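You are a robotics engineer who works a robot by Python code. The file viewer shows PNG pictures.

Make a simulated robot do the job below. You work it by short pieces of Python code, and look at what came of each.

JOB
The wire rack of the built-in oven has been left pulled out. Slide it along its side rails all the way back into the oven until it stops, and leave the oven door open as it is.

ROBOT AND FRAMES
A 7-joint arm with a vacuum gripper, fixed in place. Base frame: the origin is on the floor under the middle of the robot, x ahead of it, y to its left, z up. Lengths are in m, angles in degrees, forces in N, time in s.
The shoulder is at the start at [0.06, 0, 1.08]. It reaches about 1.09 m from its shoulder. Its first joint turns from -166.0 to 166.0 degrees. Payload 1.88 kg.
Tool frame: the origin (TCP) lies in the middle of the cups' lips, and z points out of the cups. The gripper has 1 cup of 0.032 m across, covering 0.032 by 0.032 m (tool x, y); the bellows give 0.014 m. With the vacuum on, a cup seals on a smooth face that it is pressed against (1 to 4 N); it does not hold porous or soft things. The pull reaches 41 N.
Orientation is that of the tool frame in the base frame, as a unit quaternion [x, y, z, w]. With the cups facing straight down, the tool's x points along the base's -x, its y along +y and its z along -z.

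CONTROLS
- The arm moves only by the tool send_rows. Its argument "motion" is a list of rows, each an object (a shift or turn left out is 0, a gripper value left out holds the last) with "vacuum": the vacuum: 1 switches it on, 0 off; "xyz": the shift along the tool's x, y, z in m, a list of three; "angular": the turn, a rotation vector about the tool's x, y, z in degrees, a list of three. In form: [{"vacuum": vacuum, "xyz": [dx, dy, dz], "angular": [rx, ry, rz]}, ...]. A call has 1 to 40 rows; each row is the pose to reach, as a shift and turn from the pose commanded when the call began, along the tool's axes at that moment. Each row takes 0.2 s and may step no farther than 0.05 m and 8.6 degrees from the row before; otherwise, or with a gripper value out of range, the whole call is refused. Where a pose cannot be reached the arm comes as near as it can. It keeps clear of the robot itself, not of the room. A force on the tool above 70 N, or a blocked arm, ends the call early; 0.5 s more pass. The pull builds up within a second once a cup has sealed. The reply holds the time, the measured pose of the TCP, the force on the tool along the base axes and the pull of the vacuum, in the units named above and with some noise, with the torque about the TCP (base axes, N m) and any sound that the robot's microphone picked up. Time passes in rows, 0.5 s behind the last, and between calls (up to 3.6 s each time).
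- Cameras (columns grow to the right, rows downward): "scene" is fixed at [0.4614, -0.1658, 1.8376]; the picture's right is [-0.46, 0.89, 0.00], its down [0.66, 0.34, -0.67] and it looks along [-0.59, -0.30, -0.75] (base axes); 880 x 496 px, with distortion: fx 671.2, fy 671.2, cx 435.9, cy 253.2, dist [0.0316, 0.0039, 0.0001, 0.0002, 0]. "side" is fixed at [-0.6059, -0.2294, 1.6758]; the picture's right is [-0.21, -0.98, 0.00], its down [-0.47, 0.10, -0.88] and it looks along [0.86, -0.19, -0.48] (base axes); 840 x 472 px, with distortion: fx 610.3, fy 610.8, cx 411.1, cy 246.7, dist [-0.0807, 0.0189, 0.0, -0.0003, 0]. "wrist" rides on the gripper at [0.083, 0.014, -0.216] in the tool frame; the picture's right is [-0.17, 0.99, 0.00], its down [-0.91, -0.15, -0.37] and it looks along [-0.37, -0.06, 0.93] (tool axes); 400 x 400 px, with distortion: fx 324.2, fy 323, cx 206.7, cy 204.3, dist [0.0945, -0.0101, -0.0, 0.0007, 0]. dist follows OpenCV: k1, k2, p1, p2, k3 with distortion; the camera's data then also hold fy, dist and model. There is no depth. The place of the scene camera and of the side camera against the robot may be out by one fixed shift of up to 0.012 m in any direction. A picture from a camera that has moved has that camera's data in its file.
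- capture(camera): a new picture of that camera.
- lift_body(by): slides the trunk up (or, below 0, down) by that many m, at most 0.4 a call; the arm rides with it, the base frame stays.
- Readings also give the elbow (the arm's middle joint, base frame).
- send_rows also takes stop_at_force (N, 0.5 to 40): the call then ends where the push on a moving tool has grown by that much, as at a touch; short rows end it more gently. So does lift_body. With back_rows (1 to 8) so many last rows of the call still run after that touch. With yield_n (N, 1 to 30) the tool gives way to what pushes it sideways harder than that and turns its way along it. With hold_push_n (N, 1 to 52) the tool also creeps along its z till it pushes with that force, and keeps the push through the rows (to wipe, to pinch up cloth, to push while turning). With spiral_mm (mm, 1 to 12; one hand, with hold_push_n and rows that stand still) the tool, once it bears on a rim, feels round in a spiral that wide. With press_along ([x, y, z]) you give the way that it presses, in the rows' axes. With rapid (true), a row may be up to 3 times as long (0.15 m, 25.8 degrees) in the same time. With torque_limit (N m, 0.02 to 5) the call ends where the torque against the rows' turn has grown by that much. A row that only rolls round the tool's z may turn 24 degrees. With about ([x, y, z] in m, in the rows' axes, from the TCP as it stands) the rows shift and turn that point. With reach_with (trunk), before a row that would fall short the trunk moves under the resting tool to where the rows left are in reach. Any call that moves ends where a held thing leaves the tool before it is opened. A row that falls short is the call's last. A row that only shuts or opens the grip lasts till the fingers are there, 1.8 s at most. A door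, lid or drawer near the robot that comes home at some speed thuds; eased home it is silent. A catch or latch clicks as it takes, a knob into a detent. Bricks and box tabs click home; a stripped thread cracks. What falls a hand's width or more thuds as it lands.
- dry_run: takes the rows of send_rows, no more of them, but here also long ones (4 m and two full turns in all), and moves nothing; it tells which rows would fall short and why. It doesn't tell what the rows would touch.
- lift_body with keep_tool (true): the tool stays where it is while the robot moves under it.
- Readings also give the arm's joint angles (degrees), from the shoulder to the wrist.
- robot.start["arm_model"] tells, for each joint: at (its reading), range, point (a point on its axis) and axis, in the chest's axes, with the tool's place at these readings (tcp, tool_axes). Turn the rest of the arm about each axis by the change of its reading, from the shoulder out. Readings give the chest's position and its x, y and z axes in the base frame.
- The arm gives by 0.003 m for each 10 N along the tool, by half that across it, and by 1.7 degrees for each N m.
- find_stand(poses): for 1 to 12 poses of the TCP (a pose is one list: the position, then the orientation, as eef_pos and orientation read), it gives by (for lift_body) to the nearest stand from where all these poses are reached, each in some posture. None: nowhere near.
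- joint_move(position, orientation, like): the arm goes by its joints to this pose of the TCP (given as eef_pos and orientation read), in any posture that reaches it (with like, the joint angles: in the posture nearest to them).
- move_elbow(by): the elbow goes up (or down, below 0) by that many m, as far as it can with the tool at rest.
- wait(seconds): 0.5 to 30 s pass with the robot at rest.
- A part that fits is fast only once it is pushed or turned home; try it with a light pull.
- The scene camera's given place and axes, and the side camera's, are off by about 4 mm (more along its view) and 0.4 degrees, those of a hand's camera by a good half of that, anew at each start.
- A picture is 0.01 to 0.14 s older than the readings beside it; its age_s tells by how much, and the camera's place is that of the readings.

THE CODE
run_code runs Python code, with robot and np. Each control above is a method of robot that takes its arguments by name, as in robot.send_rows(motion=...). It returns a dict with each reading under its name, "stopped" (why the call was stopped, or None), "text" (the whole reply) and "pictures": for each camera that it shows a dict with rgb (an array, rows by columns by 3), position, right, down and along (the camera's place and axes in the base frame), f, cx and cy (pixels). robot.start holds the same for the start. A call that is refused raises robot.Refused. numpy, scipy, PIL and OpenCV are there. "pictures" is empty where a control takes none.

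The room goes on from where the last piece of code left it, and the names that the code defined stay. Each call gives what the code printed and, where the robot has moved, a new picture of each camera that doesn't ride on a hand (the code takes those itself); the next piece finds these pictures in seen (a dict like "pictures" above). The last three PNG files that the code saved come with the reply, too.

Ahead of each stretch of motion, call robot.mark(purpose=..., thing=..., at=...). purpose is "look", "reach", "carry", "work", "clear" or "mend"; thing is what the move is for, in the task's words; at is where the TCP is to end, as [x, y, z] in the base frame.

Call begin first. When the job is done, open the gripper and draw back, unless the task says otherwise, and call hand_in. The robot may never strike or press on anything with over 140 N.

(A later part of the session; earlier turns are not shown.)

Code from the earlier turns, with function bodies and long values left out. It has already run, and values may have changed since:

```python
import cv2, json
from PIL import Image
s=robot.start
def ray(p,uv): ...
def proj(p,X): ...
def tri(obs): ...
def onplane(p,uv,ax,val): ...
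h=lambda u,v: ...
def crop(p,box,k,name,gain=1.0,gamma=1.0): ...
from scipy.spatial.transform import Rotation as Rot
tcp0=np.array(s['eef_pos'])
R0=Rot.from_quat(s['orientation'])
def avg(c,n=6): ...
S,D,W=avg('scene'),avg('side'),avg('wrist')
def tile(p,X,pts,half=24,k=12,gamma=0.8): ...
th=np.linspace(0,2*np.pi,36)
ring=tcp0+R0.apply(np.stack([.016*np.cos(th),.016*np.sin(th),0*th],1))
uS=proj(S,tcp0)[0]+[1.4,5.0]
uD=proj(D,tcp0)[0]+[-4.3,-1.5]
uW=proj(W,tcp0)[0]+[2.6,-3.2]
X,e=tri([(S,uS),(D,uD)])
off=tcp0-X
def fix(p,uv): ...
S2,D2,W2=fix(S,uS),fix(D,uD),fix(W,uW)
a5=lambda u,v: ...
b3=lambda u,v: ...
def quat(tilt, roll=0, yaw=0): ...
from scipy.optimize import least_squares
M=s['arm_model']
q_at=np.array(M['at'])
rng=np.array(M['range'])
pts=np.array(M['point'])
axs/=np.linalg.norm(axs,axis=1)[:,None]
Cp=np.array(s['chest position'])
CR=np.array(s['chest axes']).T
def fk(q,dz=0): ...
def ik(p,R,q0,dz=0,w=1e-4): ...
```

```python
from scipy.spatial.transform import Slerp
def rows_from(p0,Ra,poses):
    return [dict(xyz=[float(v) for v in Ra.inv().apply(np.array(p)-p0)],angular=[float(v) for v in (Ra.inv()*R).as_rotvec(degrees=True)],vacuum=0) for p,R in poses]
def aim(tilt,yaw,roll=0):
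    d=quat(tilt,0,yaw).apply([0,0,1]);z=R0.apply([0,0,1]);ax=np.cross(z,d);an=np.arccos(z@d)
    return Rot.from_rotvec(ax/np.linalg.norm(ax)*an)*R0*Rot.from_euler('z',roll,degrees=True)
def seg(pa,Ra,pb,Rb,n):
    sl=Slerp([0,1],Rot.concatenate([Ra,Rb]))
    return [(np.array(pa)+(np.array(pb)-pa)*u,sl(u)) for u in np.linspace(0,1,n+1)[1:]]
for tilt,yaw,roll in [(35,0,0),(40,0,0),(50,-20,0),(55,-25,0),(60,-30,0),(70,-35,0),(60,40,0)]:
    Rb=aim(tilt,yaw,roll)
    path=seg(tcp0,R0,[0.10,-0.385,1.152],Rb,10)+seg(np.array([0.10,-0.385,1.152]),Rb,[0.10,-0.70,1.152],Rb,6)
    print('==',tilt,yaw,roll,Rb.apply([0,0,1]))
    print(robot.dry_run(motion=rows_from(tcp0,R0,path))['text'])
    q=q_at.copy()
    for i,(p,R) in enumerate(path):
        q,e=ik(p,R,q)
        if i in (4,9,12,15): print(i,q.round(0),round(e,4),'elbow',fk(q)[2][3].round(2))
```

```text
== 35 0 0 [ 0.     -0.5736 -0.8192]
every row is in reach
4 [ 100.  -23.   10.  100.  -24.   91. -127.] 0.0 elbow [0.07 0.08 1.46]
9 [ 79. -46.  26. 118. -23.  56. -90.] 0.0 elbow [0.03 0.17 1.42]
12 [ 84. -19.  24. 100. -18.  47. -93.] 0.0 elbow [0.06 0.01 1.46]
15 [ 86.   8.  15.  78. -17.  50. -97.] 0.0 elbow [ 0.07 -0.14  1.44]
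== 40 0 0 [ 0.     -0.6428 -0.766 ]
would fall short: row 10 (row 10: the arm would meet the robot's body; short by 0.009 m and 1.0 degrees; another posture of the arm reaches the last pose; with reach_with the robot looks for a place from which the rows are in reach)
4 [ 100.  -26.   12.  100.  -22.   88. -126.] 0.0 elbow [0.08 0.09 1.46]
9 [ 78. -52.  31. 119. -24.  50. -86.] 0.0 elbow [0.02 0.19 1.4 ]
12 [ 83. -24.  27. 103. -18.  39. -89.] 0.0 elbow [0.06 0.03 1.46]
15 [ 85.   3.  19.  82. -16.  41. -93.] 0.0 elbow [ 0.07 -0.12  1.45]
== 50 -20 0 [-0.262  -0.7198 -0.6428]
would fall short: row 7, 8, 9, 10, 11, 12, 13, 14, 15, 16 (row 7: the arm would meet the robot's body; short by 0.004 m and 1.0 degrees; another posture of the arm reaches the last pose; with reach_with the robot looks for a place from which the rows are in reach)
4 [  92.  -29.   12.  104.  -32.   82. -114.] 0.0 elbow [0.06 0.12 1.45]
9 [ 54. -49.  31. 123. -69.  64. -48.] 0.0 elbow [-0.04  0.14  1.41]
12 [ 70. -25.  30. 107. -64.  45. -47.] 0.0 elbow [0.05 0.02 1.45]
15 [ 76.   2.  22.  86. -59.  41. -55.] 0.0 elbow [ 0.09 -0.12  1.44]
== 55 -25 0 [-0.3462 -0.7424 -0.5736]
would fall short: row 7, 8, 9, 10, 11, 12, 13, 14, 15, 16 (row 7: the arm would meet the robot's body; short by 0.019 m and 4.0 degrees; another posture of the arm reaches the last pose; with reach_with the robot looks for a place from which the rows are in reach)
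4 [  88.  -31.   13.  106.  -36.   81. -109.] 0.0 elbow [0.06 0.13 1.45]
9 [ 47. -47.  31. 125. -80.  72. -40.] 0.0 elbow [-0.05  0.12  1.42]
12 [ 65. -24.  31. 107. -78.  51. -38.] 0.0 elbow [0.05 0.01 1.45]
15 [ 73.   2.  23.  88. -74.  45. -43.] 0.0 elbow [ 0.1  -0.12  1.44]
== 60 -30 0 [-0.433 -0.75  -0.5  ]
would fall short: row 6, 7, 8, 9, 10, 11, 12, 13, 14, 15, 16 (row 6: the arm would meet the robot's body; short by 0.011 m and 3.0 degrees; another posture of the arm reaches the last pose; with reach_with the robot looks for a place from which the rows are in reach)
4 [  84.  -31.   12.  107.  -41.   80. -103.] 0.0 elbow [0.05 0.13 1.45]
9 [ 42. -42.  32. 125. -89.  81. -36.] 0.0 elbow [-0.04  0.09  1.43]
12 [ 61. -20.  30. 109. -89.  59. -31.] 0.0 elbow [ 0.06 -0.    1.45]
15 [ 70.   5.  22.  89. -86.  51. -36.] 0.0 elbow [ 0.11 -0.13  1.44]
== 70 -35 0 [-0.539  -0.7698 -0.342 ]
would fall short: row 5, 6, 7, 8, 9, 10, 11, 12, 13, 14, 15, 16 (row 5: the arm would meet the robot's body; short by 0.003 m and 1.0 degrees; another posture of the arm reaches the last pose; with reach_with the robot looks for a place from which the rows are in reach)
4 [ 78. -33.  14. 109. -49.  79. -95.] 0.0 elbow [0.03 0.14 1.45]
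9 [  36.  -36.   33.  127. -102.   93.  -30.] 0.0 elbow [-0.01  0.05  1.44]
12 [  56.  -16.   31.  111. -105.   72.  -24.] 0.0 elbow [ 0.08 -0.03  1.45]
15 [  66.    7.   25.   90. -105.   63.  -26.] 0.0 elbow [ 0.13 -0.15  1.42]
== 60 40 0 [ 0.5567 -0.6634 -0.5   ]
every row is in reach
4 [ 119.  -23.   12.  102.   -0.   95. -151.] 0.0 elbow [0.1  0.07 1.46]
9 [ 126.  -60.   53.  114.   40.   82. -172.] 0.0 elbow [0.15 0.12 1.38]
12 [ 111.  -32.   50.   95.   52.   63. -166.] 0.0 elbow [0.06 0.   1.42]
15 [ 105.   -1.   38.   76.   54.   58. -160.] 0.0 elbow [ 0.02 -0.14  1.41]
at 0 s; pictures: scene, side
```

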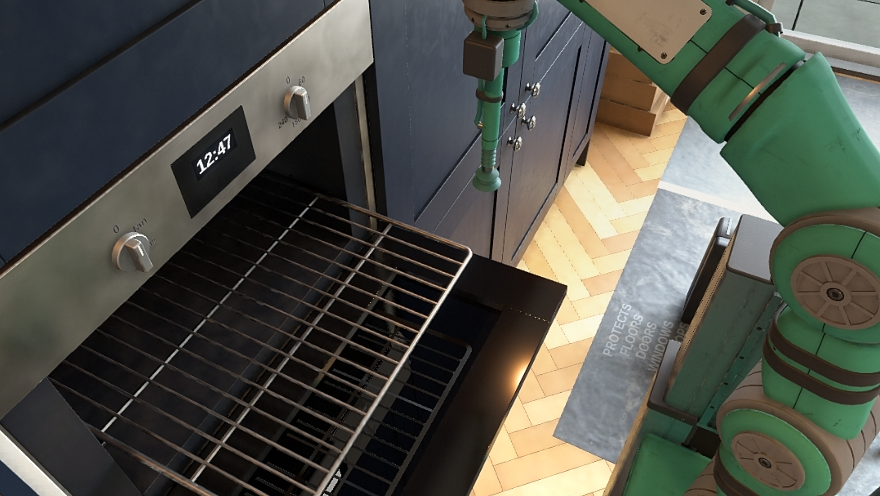

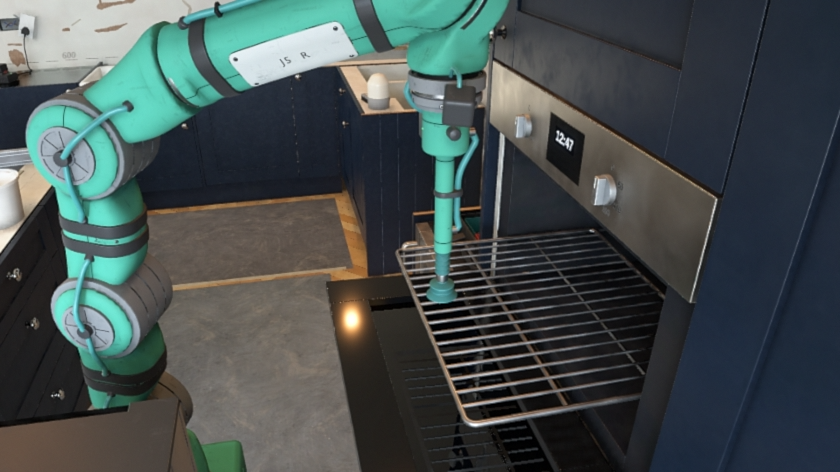

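```python
for z in (0.88,0.92): print('counter',onplane(D2,h(0,525),2,z),onplane(D2,h(103,385),2,z),'mug',onplane(D2,h(15,450),2,z))
for tilt,yaw,roll in [(50,10,0),(50,20,15),(55,15,15),(55,25,15),(60,20,20),(60,25,20),(60,30,25),(60,35,25),(65,30,25),(65,35,30),(65,40,30),(70,40,30)]:
    Rb=aim(tilt,yaw,roll)
    pa=np.array([0.095,-0.375,1.152])
    path=seg(tcp0,R0,pa,Rb,10)+seg(pa,Rb,[0.095,-0.70,1.152],Rb,6)
    print('==',tilt,yaw,roll,'z',Rb.apply([0,0,1]),'x',Rb.apply([1,0,0]))
    print(robot.dry_run(motion=rows_from(tcp0,R0,path))['text'][:170])
    q=q_at.copy()
    for i,(p,R) in enumerate(path):
        q,e=ik(p,R,q)
        if i in (9,15): print(i,q.round(0),round(e,4),'J3',fk(q)[2][2].round(2),'elbow',fk(q)[2][3].round(2),'wrist',fk(q)[2][5].round(2))
```

```text
counter [0.958  0.5509 0.88  ] [1.4338 0.5516 0.88  ] mug [1.2005 0.6135 0.88  ]
counter [0.8792 0.5115 0.92  ] [1.331  0.5121 0.92  ] mug [1.1095 0.5709 0.92  ]
== 50 10 0 z [ 0.133  -0.7544 -0.6428] x [-0.989  -0.0592 -0.1352]
every row is in reach
9 [  92.  -67.   40.  124.    6.   41. -112.] 0.0 J3 [0.07 0.18 1.16] elbow [0.07 0.24 1.35] wrist [ 0.05 -0.14  1.35]
15 [  91.   -8.   34.   83.   15.   26. -114.] 0.0 J3 [0.06 0.03 1.28] elbow [ 0.06 -0.1   1.44] wrist [ 0.05 -0.47  1.35]
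== 50 20 15 z [ 0.262  -0.7198 -0.6428] x [-0.8948  0.0683 -0.4412]
every row is in reach
9 [ 106.  -58.   31.  127.   28.   51. -126.] 0.0 J3 [0.11 0.16 1.19] elbow [0.12 0.21 1.38] wrist [ 0.01 -0.15  1.35]
15 [  95.   -1.   23.   88.   34.   34. -119.] 0.0 J3 [0.06 0.   1.28] elbow [ 0.05 -0.11  1.45] wrist [ 0.01 -0.48  1.35]
== 55 15 15 z [ 0.212  -0.7912 -0.5736] x [-0.9097  0.0547 -0.4117]
every row is in reach
9 [ 103.  -68.   38.  128.   29.   42. -121.] 0.0 J3 [0.1  0.18 1.15] elbow [0.11 0.24 1.35] wrist [ 0.03 -0.13  1.33]
15 [  94.  -12.   41.   83.   40.   25. -121.] 0.0 J3 [0.06 0.04 1.27] elbow [ 0.05 -0.09  1.43] wrist [ 0.03 -0.46  1.33]
== 55 25 15 z [ 0.3462 -0.7424 -0.5736] x [-0.8489  0.0124 -0.5284]
every row is in reach
9 [ 116.  -62.   39.  126.   38.   60. -142.] 0.0 J3 [0.14 0.16 1.17] elbow [0.15 0.2  1.37] wrist [-0.01 -0.15  1.33]
15 [  99.   -4.   31.   86.   50.   37. -135.] 0.0 J3 [0.06 0.01 1.28] elbow [ 0.04 -0.11  1.44] wrist [-0.01 -0.47  1.33]
== 60 20 20 z [ 0.2962 -0.8138 -0.5   ] x [-0.8283  0.0418 -0.5587]
every row is in reach
9 [ 114.  -69.   41.  130.   45.   52. -139.] 0.0 J3 [0.14 0.17 1.15] elbow [0.16 0.22 1.34] wrist [ 0.   -0.13  1.3 ]
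15 [  97.  -13.   43.   84.   63.   29. -140.] 0.0 J3 [0.07 0.04 1.27] elbow [ 0.05 -0.09  1.42] wrist [ 0.   -0.45  1.3 ]
== 60 25 20 z [ 0.366  -0.7849 -0.5   ] x [-0.7888  0.0235 -0.6142]
every row is in reach
9 [ 120.  -65.   40.  129.   46.   61. -147.] 0.0 J3 [0.15 0.16 1.16] elbow [0.17 0.2  1.36] wrist [-0.02 -0.13  1.3 ]
15 [  99.   -6.   33.   89.   65.   36. -144.] 0.0 J3 [0.06 0.02 1.28] elbow [ 0.04 -0.1   1.44] wrist [-0.02 -0.46  1.3 ]
== 60 30 25 z [ 0.433 -0.75  -0.5  ] x [-0.6998  0.0699 -0.7109]
every row is in reach
9 [ 124.  -57.   36.  129.   46.   69. -148.] 0.0 J3 [0.15 0.14 1.19] elbow [0.17 0.17 1.39] wrist [-0.04 -0.15  1.3 ]
15 [ 102.   -2.   28.   89.   63.   43. -140.] 0.0 J3 [0.06 0.01 1.28] elbow [ 0.04 -0.12  1.44] wrist [-0.04 -0.47  1.3 ]
== 60 35 25 z [ 0.4967 -0.7094 -0.5   ] x [-0.6563  0.07   -0.7513]
every row is in reach
9 [ 127.  -52.   36.  127.   44.   76. -151.] 0.0 J3 [0.15 0.13 1.2 ] elbow [0.16 0.14 1.4 ] wrist [-0.06 -0.16  1.3 ]
15 [ 104.    2.   26.   87.   59.   50. -139.] 0.0 J3 [ 0.06 -0.01  1.28] elbow [ 0.03 -0.13  1.43] wrist [-0.06 -0.48  1.3 ]
== 65 30 25 z [ 0.4532 -0.7849 -0.4226] x [-0.668   0.0149 -0.744 ]
every row is in reach
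9 [ 128.  -59.   40.  131.   52.   73. -156.] 0.0 J3 [0.16 0.14 1.18] elbow [0.18 0.16 1.38] wrist [-0.04 -0.13  1.28]
15 [ 103.   -3.   32.   91.   74.   44. -152.] 0.0 J3 [0.06 0.01 1.28] elbow [ 0.03 -0.12  1.43] wrist [-0.04 -0.46  1.28]
== 65 35 30 z [ 0.5198 -0.7424 -0.4226] x [-0.5639  0.0734 -0.8226]
every row is in reach
9 [ 130.  -55.   40.  128.   49.   80. -154.] 0.0 J3 [0.16 0.12 1.19] elbow [0.17 0.13 1.4 ] wrist [-0.06 -0.15  1.28]
15 [ 105.    0.   30.   88.   69.   52. -144.] 0.0 J3 [ 0.06 -0.    1.28] elbow [ 0.03 -0.13  1.43] wrist [-0.06 -0.47  1.28]
== 65 40 30 z [ 0.5826 -0.6943 -0.4226] x [-0.5154  0.0865 -0.8526]
every row is in reach
9 [ 131.  -47.   36.  127.   46.   85. -156.] 0.0 J3 [0.16 0.11 1.21] elbow [0.15 0.11 1.42] wrist [-0.08 -0.16  1.28]
15 [ 106.    5.   27.   87.   64.   59. -142.] 0.0 J3 [ 0.06 -0.01  1.28] elbow [ 0.02 -0.15  1.43] wrist [-0.08 -0.49  1.28]
== 70 40 30 z [ 0.604  -0.7198 -0.342 ] x [-0.4666  0.0285 -0.884 ]
every row is in reach
9 [ 134.  -46.   38.  129.   49.   89. -164.] 0.0 J3 [0.16 0.1  1.22] elbow [0.15 0.1  1.42] wrist [-0.09 -0.15  1.26]
15 [ 107.    5.   27.   89.   72.   61. -151.] 0.0 J3 [ 0.06 -0.02  1.28] elbow [ 0.01 -0.15  1.42] wrist [-0.09 -0.48  1.26]
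at 0 s; pictures: scene, side
```

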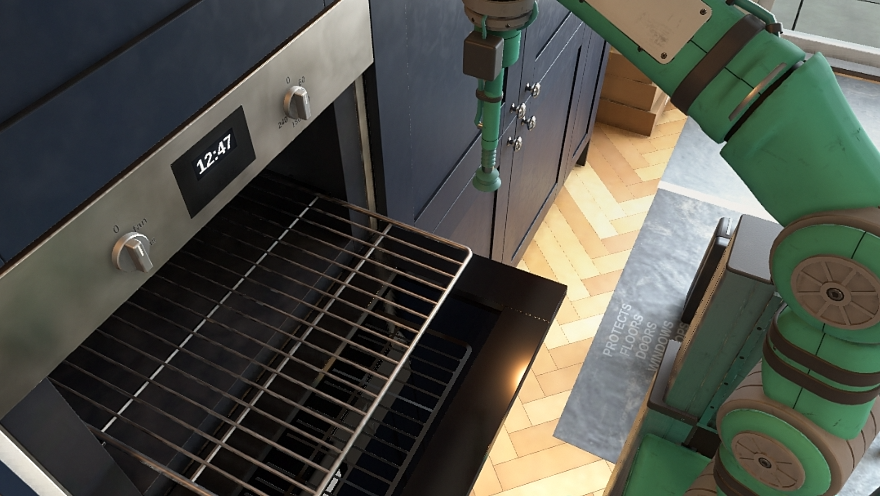

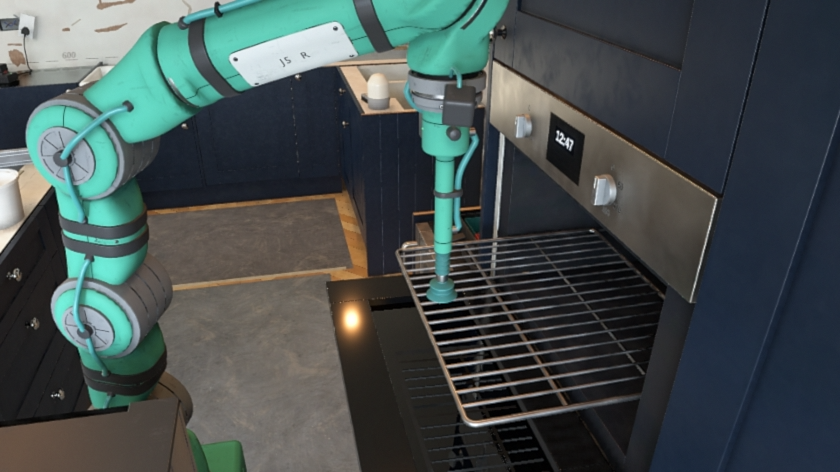

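```python
Rb=aim(60,22,10);pa=np.array([0.114,-0.372,1.148])
def ease(pa_,Ra,pb,Rb_,n):
    sl=Slerp([0,1],Rot.concatenate([Ra,Rb_]))
    us=(1-np.cos(np.linspace(0,np.pi,n+1)[1:]))/2
    return [(np.array(pa_)+(np.array(pb)-pa_)*u,sl(min(u,1))) for u in us]
path=ease(tcp0,R0,pa,Rb,18)
t=robot.dry_run(motion=rows_from(tcp0,R0,path+seg(pa,Rb,[0.114,-0.70,1.148],Rb,8)))['text'];print(t)
if t.startswith('every'):
    robot.mark(purpose='reach',thing='wire rack',at=[float(v) for v in pa])
    r=robot.send_rows(motion=rows_from(tcp0,R0,path));print(r['text'])
    W=avg('wrist',3);crop(W,(0,0,400,400),2,'w.png',gamma=0.7)
```

```text
every row is in reach
clock: 5.1
eef_pos: [0.1154, -0.3729, 1.1463]
orientation: [0.076, 0.864, -0.443, 0.229]
ft_force: [-0.5, 1.0, -0.9]
ft_torque: [0.0, -0.03, 0.02]
pull: 0.0
joint angles: [105.6, -50.6, 13.7, 146.1, 53.7, 41.6, -149.6]
elbow: [0.1237, 0.2316, 1.3905]
joints allow a turn about the tool's z of: [320.0, -20.0]
trunk travel left (down, up): [-0.523, 0.067]
chest position: [-0.0067, 0.0004, 1.0801]
chest axes: [[1.0, 0.0, 0.0064], [0.0, 1.0, -0.0004], [-0.0064, 0.0004, 1.0]]
at 5 s; pictures: scene, side, w.png
```

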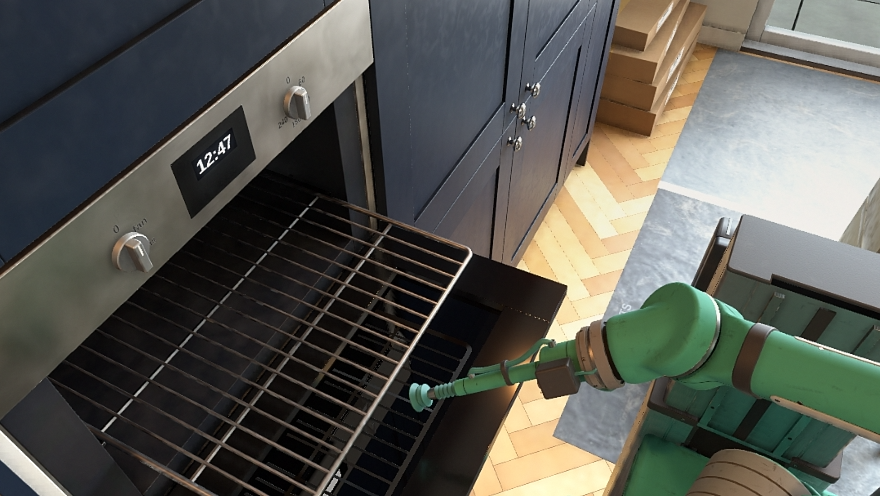

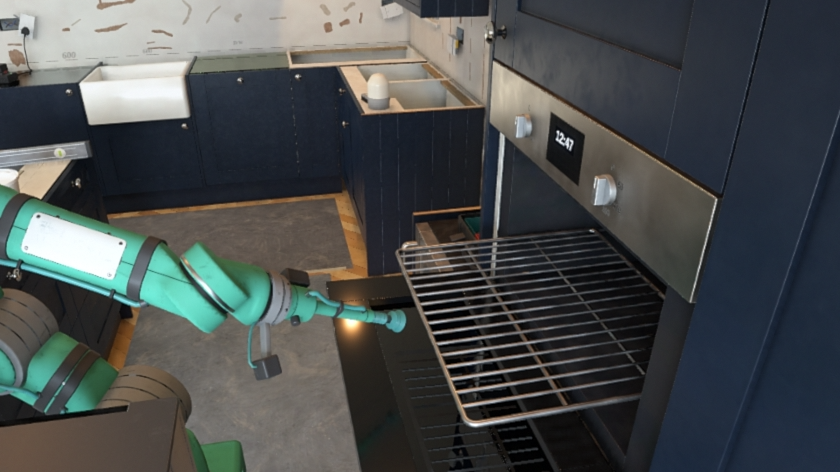

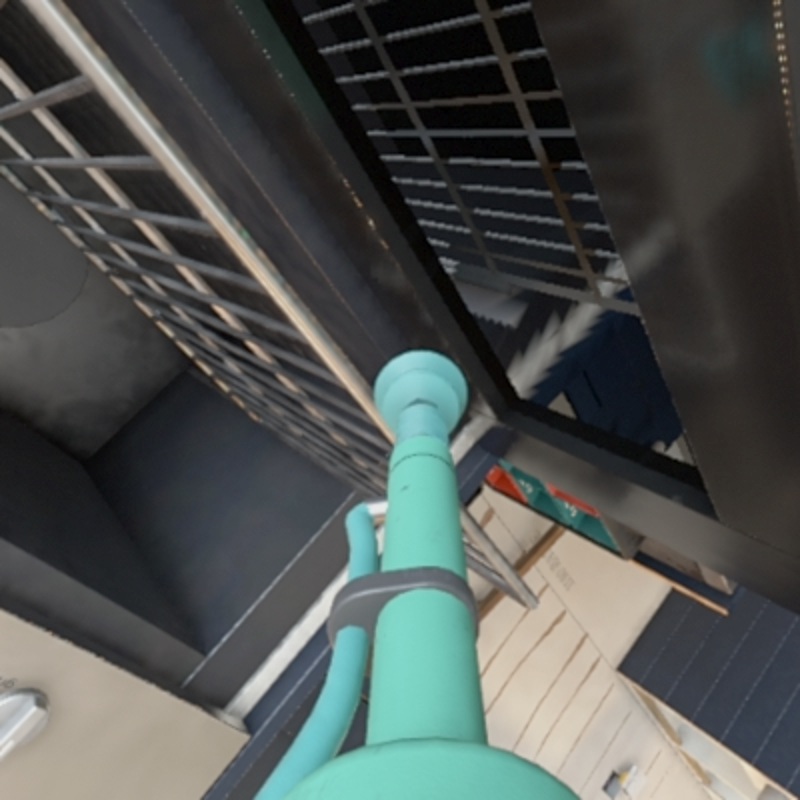

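```python
tcp1=np.array(r['eef_pos']);R1=Rot.from_quat(r['orientation'])
def wfix(p,tcp):
    p=dict(p);o,d=ray(p,uW);v=tcp-o;p['position']=o+(v-(v@d)*d);return p
W3=wfix(W,tcp1)
for uv in [(100,70),(200,194),(300,318),(370,403),(531,604)]:
    print(onplane(W3,h(*uv),1,-0.407),onplane(W,h(*uv),1,-0.407))
print('back top corner',onplane(W3,h(86,462),0,0.325),'front top corner',onplane(W3,h(206,655),0,0.325),'rail end',onplane(W3,h(192,366),0,0.32))
S3=dict(S2);S3['rgb']=avg('scene',4)['rgb'];D3=dict(D2);D3['rgb']=avg('side',4)['rgb']
ring=tcp1+R1.apply(np.stack([.016*np.cos(th),.016*np.sin(th),0*th],1))
bar=np.array([[x,-0.407,1.154] for x in np.arange(0,0.25,0.005)])
Image.fromarray(np.hstack([tile(p,tcp1+[0,-0.015,0],np.vstack([ring,bar]),half=40,k=7) for p in (S3,D3,W3)])).save('a.png')
```

```text
[-0.0106 -0.407   1.1533] [-0.0109 -0.407   1.15  ]
[ 0.027  -0.407   1.1535] [ 0.0267 -0.407   1.1503]
[ 0.0785 -0.407   1.1537] [ 0.0785 -0.407   1.1505]
[ 0.1263 -0.407   1.1534] [ 0.1264 -0.407   1.1502]
[ 0.3027 -0.407   1.1539] [ 0.3035 -0.407   1.1507]
back top corner [ 0.325  -1.0381  1.311 ] front top corner [ 0.325  -0.6179  1.319 ] rail end [ 0.32   -1.0185  1.1407]
origin [364 350]
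origin [369 279]
origin [158 152]
at 5 s; pictures: a.png
```

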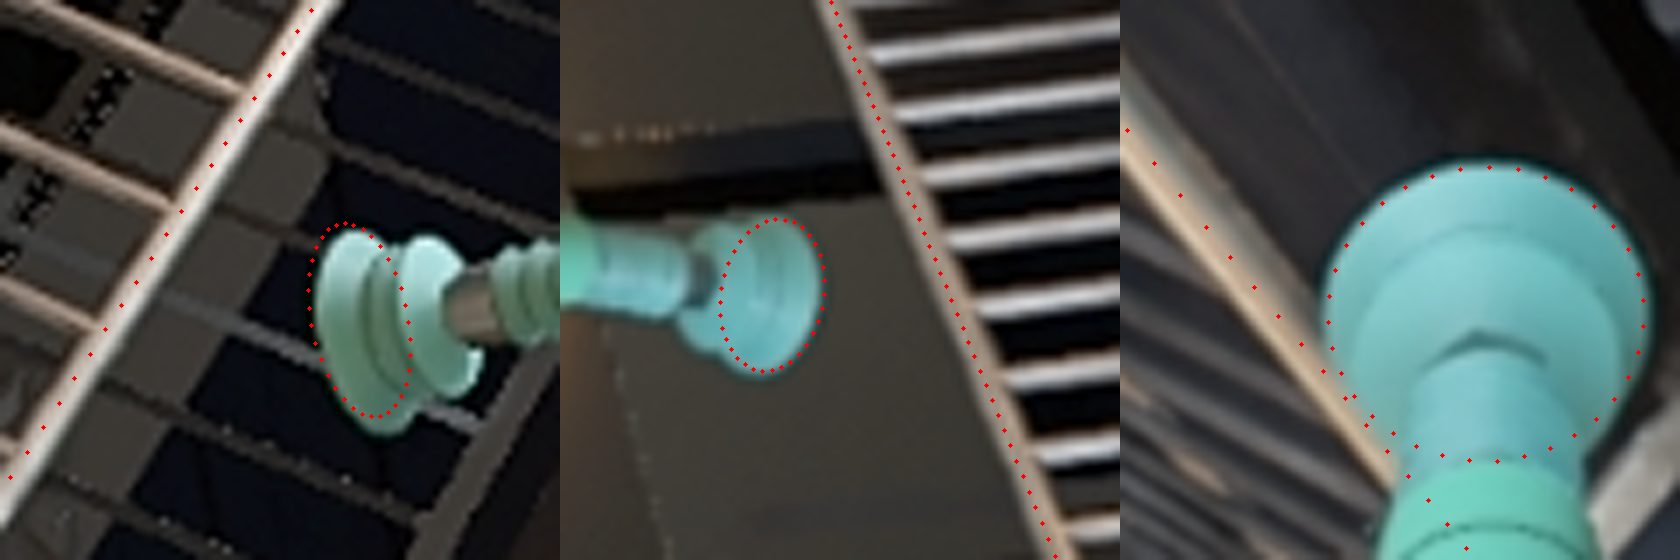

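```python
print((Rb.inv()*R1).as_rotvec(degrees=True))
robot.mark(purpose='work',thing='wire rack',at=[0.114,-0.65,1.149])
pb=np.array([0.114,-0.45,1.1495])
r=robot.send_rows(motion=rows_from(pa,Rb,seg(pa,Rb,pb,Rb,16)),stop_at_force=18);print(r['text'])
def look(r):
    t=np.array(r['eef_pos']);R=Rot.from_quat(r['orientation'])
    global S3,D3,W3
    W3=wfix(avg('wrist',3),t);S3=dict(S2);S3['rgb']=avg('scene',3)['rgb'];D3=dict(D2);D3['rgb']=avg('side',3)['rgb']
    ring=t+R.apply(np.stack([.016*np.cos(th),.016*np.sin(th),0*th],1))
    Image.fromarray(np.hstack([tile(p,t,ring,half=40,k=7) for p in (S3,D3,W3)])).save('a.png')
    crop(W3,(0,0,400,400),2,'w.png',gamma=0.7)
look(r)
```

```text
[-0.3161 -0.1164  0.032 ]
clock: 8.8
eef_pos: [0.1174, -0.4505, 1.1455]
orientation: [0.077, 0.864, -0.443, 0.228]
ft_force: [-0.8, 1.2, -0.1]
ft_torque: [0.02, 0.01, -0.04]
pull: 0.0
joint angles: [99.5, -39.9, 21.7, 134.3, 65.7, 32.4, -155.5]
elbow: [0.0859, 0.1474, 1.4345]
joints allow a turn about the tool's z of: [330.0, -40.0]
trunk travel left (down, up): [-0.523, 0.067]
chest position: [-0.0068, 0.0004, 1.0801]
chest axes: [[1.0, 0.0, 0.0065], [0.0, 1.0, -0.0004], [-0.0065, 0.0004, 1.0]]
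origin [317 331]
origin [409 274]
origin [170 157]
at 9 s; pictures: scene, side, a.png, w.png
```

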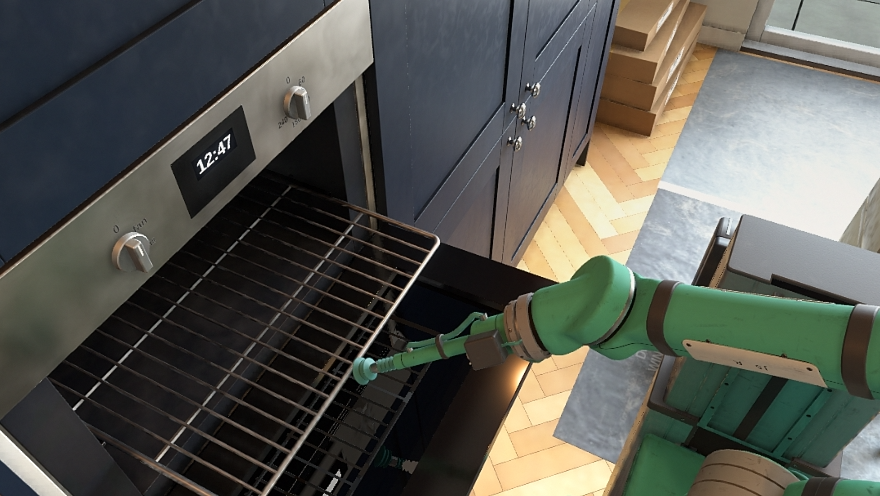

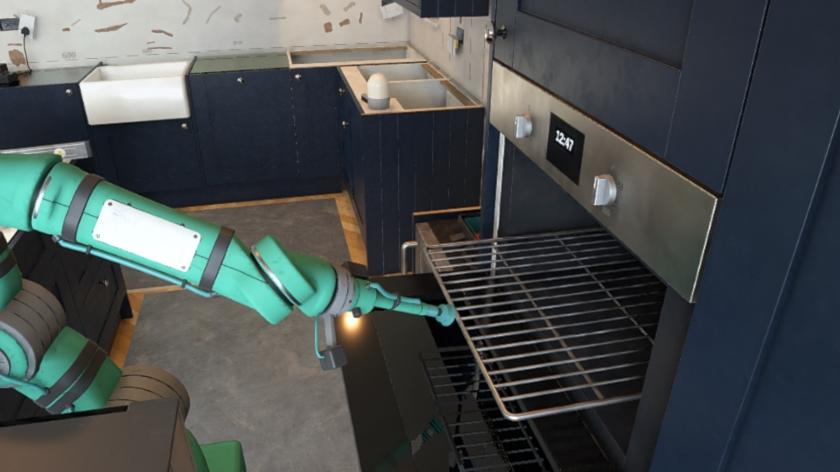

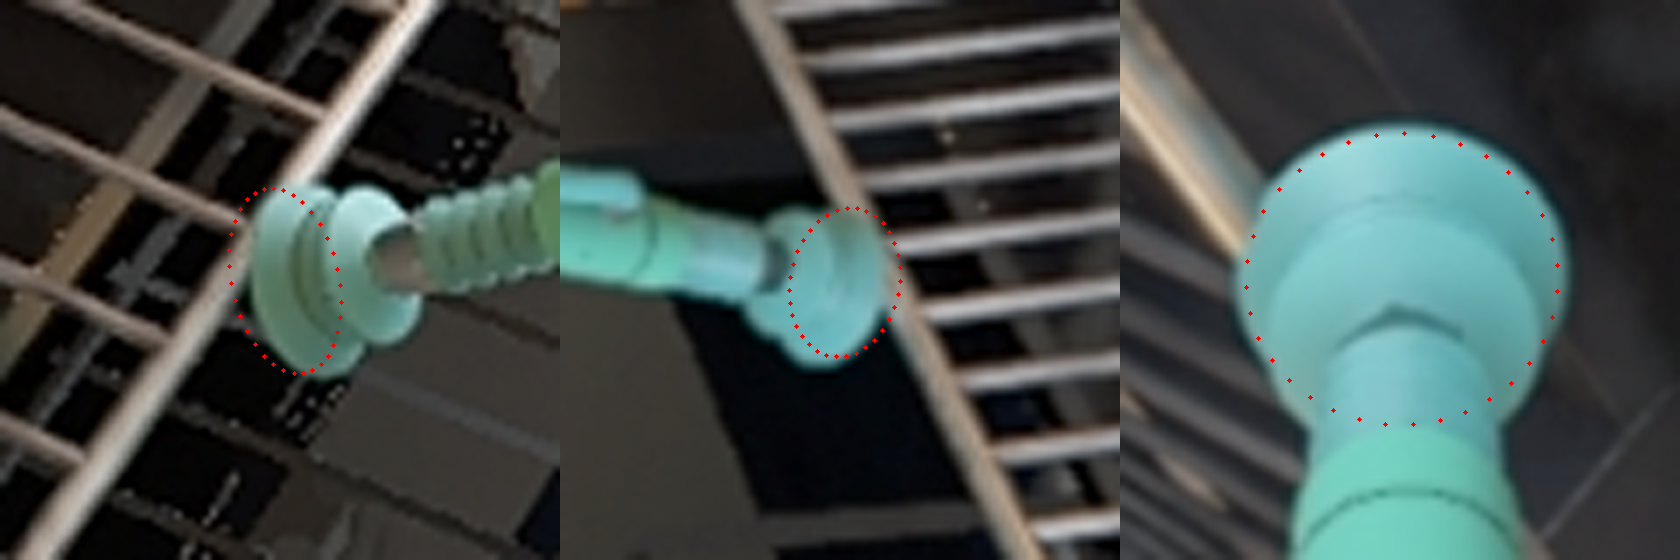

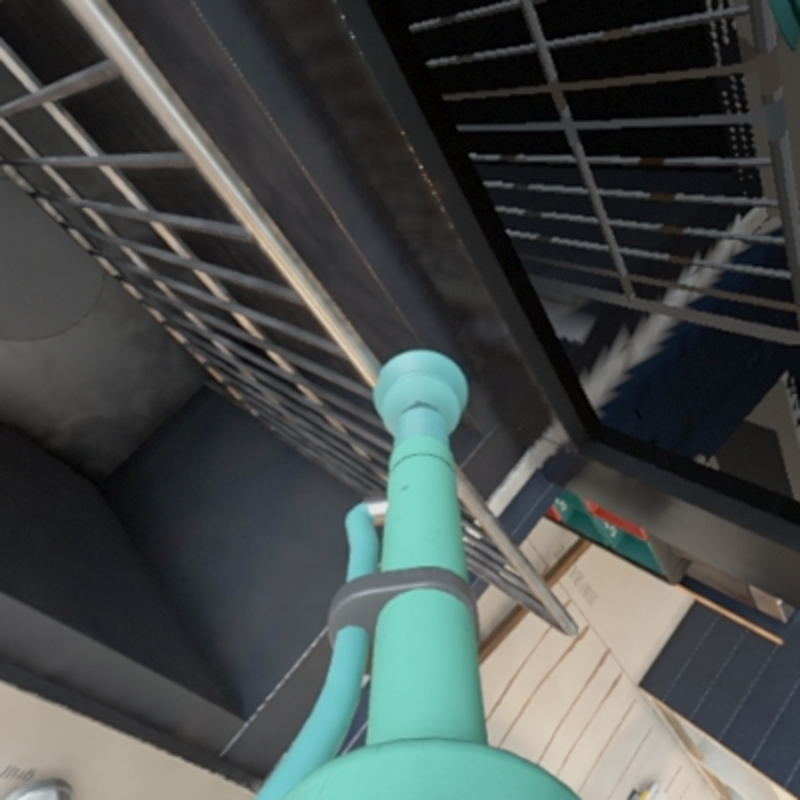

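```python
t2=np.array(r['eef_pos'])
print('cup1',tri([(S2,proj(S2,tcp1)[0]+[7/7,11/7]),(D2,proj(D2,tcp1)[0]+[-4/7,2/7])]),tcp1)
print('cup2',tri([(S2,proj(S2,t2)[0]+[23/7,2/7]),(D2,proj(D2,t2)[0]+[-17/7,7/7])]),t2)
print('corner',tri([(S2,(437.5,240)),(D2,(509.5,416))]))
for uv in [(83,0),(203,160),(316,300),(365,362),(570,630)]:
    print(onplane(W3,h(*uv),1,-0.463))
for i in range(3): print(robot.capture(camera='wrist').get('eef_pos'))
```

```text
cup1 (array([ 0.1162, -0.3717,  1.1452]), [0.0005, 0.0005]) [ 0.1154 -0.3729  1.1463]
cup2 (array([ 0.116 , -0.4466,  1.1453]), [0.0002, 0.0002]) [ 0.1174 -0.4505  1.1455]
corner (array([-0.1115, -0.4607,  1.1525]), [0.001, 0.001])
[-0.0226 -0.463   1.1509]
[ 0.0171 -0.463   1.1518]
[ 0.069  -0.463   1.1508]
[ 0.0989 -0.463   1.1506]
[ 0.316  -0.463   1.1515]
None
None
None
at 9 s; pictures: none, as the robot has not moved
```

```python
ys=np.linspace(-0.45,-0.68,41)[1:]
path=[(np.array([0.114,y,1.1495+0.0035*min(1,(-0.45-y)/0.06)+0.002*(-0.45-y)/0.23]),Rb) for y in ys]
rows=rows_from(pb,Rb,path)
t=robot.dry_run(motion=rows)['text'];print(t)
if t.startswith('every'):
    robot.mark(purpose='work',thing='wire rack',at=[0.116,-0.65,1.15])
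    r=robot.send_rows(motion=rows,stop_at_force=10);print(r['text']);print(r['stopped'])
    look(r)
```

```text
every row is in reach
clock: 18.5
eef_pos: [0.1177, -0.6671, 1.1519]
orientation: [0.08, 0.863, -0.444, 0.228]
ft_force: [2.4, 4.9, 0.3]
ft_torque: [0.03, 0.0, -0.13]
pull: 0.0
joint angles: [94.3, -9.8, 28.2, 99.6, 71.5, 26.3, -155.5]
elbow: [0.055, -0.0663, 1.4503]
joints allow a turn about the tool's z of: [330.0, -50.0]
trunk travel left (down, up): [-0.522, 0.068]
chest position: [-0.0067, 0.0003, 1.0801]
chest axes: [[1.0, 0.0, 0.0064], [0.0, 1.0, -0.0003], [-0.0064, 0.0003, 1.0]]
heard: thud
stopped in row 40: the force on the tool changed by as much as was asked; the commanded pose now lies on the row's line, as far along as the tool got
stopped in row 40: the force on the tool changed by as much as was asked; the commanded pose now lies on the row's line, as far along as the tool got
origin [173 262]
origin [542 253]
origin [170 157]
at 18 s; pictures: scene, side, a.png, w.png
```

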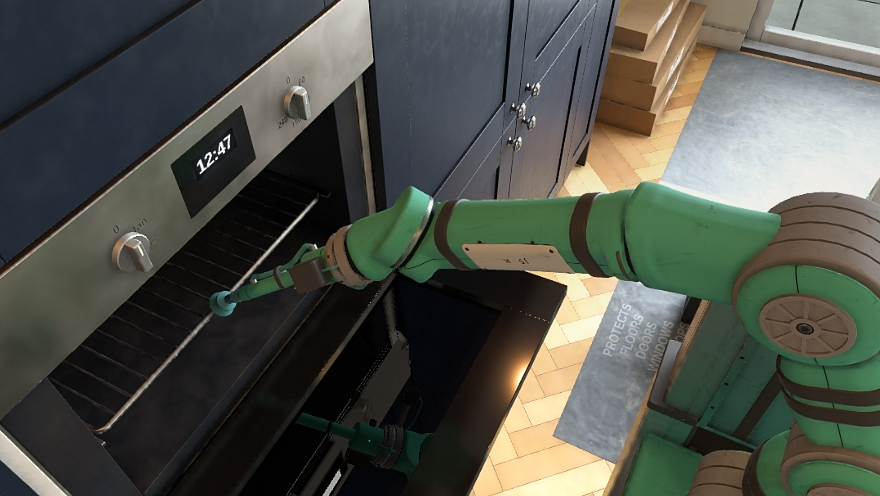

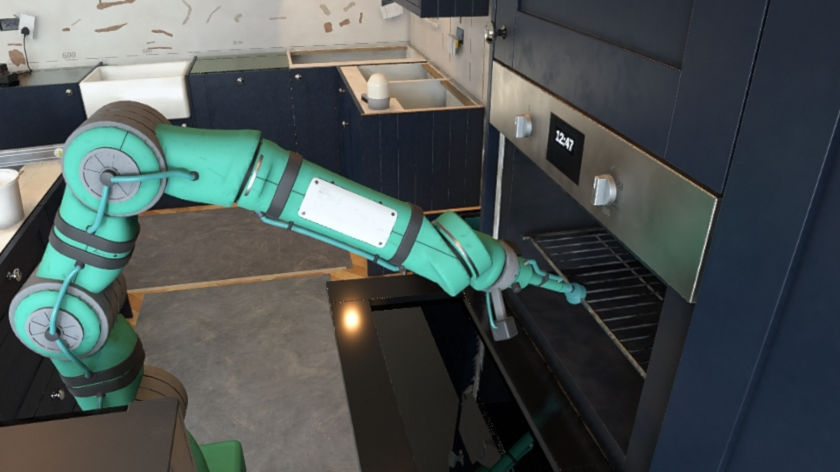

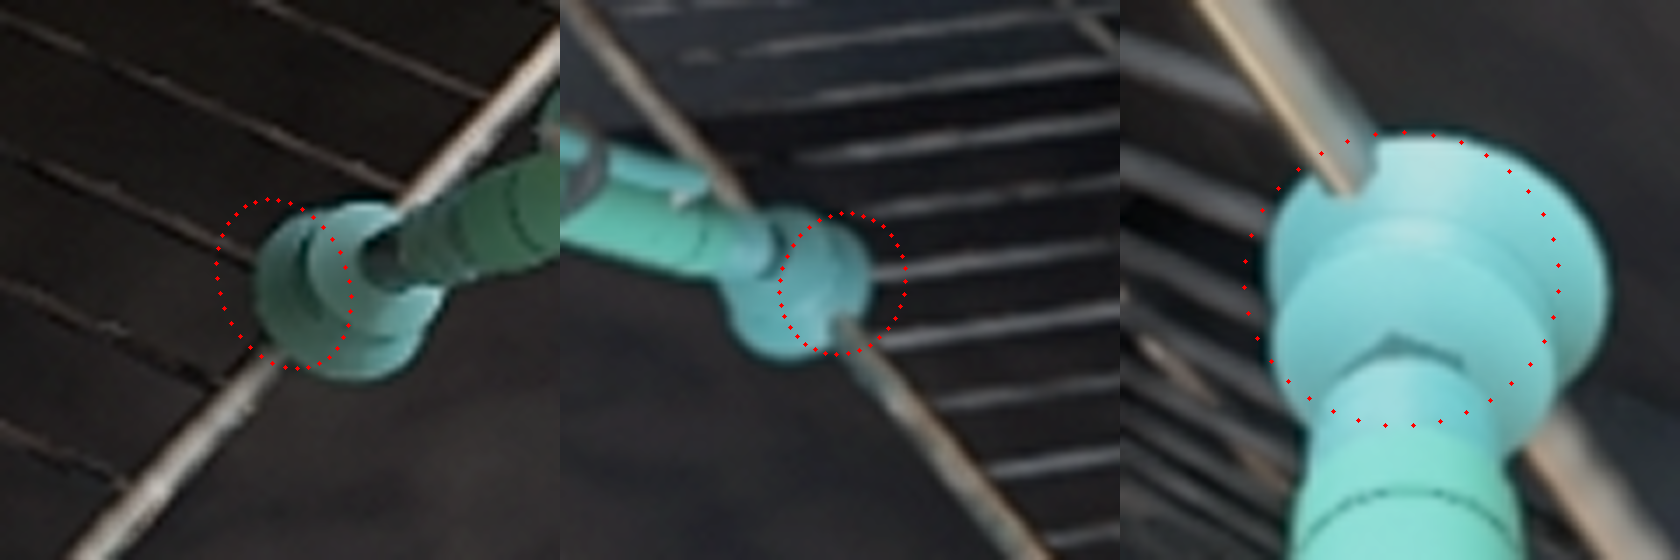

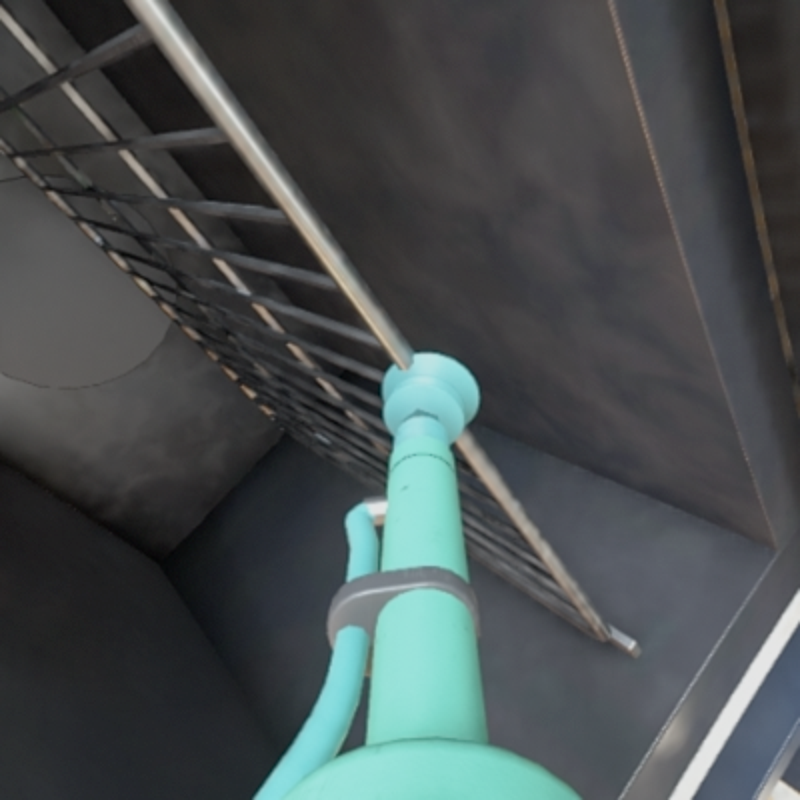

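```python
for uv in [(317,200),(260,258),(160,369),(108,426)]: print('front bar',onplane(S2,uv,2,1.1535))
for uv in [(533,242),(620,346)]: print('front bar side',onplane(D2,uv,2,1.1535))
W1=wfix(W,tcp1)
print('back top corner',tri([(W1,h(86,462)),(W3,h(162,564))]),onplane(W3,h(162,564),0,0.325))
for uv in [(60,202),(170,313),(268,411)]: print('rear bar',onplane(W3,h(*uv),2,1.1535),onplane(W3,h(*uv),1,-1.035))
crop(W3,(0,50,220,300),5,'a.png',gain=2.5,gamma=0.8)
crop(S3,(30,150,400,480),3,'b.png',gain=1.5,gamma=0.6)
```

```text
front bar [-0.1006 -0.6542  1.1535]
front bar [ 0.0301 -0.6591  1.1535]
front bar [ 0.2256 -0.6565  1.1535]
front bar [ 0.3073 -0.6559  1.1535]
front bar side [ 0.2908 -0.6553  1.1535]
front bar side [-0.0197 -0.6576  1.1535]
back top corner (array([ 0.3358, -1.0659,  1.3168]), [0.0025, 0.0025]) [ 0.325  -1.0496  1.3162]
rear bar [ 0.0501 -1.0198  1.1535] [ 0.0521 -1.035   1.1517]
rear bar [ 0.1551 -1.0269  1.1535] [ 0.1577 -1.035   1.1526]
rear bar [ 0.2785 -1.0247  1.1535] [ 0.2842 -1.035   1.1523]
at 18 s; pictures: a.png, b.png
```

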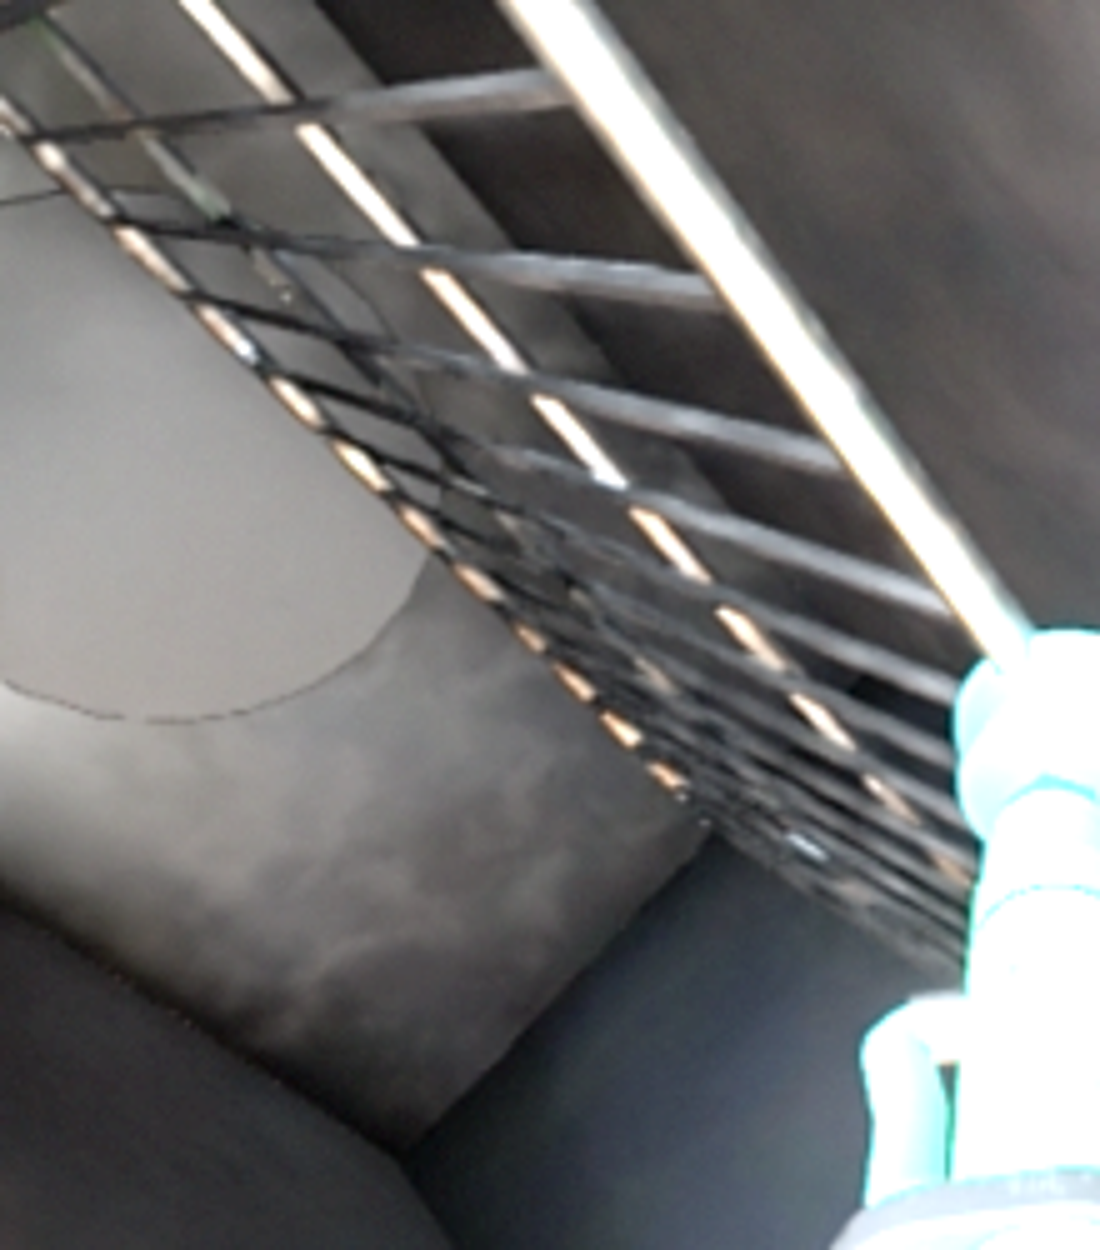

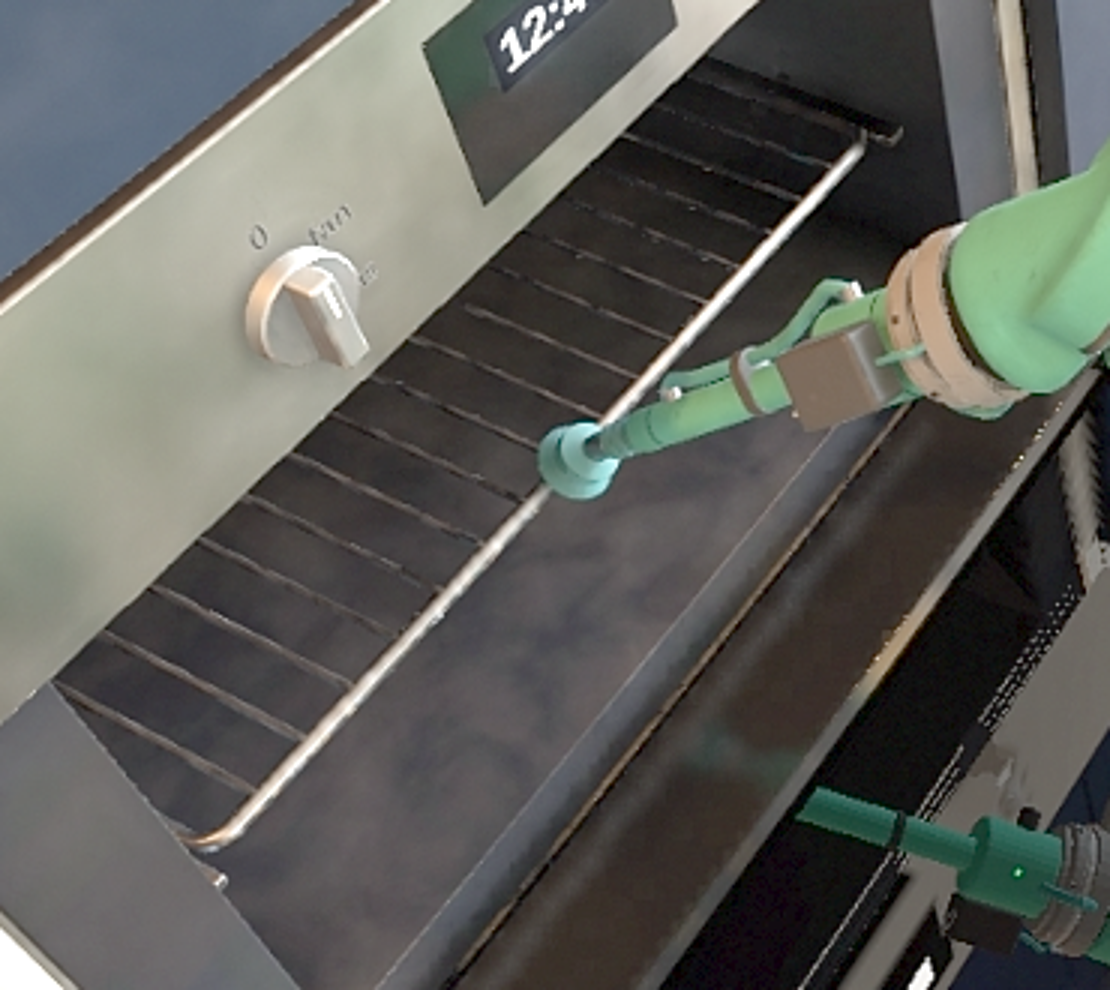

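```python
pc=np.array(r['eef_pos']);pe=np.array([0.10,-0.47,1.21])
us=(1-np.cos(np.linspace(0,np.pi,13)[1:]))/2
path=[(np.array([pc[0]+(pe[0]-pc[0])*u,pc[1]+(pe[1]-pc[1])*u,pc[2]+(pe[2]-pc[2])*u]),Rb) for u in us]
rows=rows_from(pc,Rb,path)
t=robot.dry_run(motion=rows)['text'];print(t)
Sb=S3
if t.startswith('every'):
    robot.mark(purpose='clear',thing='wire rack',at=[float(v) for v in pe])
    r=robot.send_rows(motion=rows);print(r['text'])
    look(r)
    crop(S3,(30,150,400,480),3,'b.png',gain=1.5,gamma=0.6)
    from scipy.ndimage import map_coordinates
    for x in (-0.08,-0.03,0.2,0.28):
        yy=np.arange(-0.69,-0.60,0.0005);uv=proj(S2,np.array([[x,y,1.1535] for y in yy]))
        print(x,[round(yy[np.argmax(map_coordinates(p['rgb'].mean(2),[uv[:,1],uv[:,0]],order=1))],4) for p in (Sb,S3)])
```

```text
every row is in reach
clock: 21.4
eef_pos: [0.0983, -0.4734, 1.2104]
orientation: [0.076, 0.862, -0.446, 0.227]
ft_force: [-0.6, 0.8, 0.9]
ft_torque: [-0.02, 0.0, -0.02]
pull: 0.0
joint angles: [102.5, -38.0, 20.2, 124.8, 51.0, 39.2, -143.6]
elbow: [0.0903, 0.1427, 1.4377]
joints allow a turn about the tool's z of: [320.0, -30.0]
trunk travel left (down, up): [-0.522, 0.068]
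chest position: [-0.0068, 0.0002, 1.0801]
chest axes: [[1.0, 0.0, 0.0065], [0.0, 1.0, -0.0002], [-0.0065, 0.0002, 1.0]]
origin [304 280]
origin [430 242]
origin [170 157]
-0.08 [np.float64(-0.657), np.float64(-0.657)]
-0.03 [np.float64(-0.657), np.float64(-0.657)]
0.2 [np.float64(-0.6555), np.float64(-0.6555)]
0.28 [np.float64(-0.6555), np.float64(-0.6555)]
at 21 s; pictures: scene, side, a.png, w.png, b.png
```

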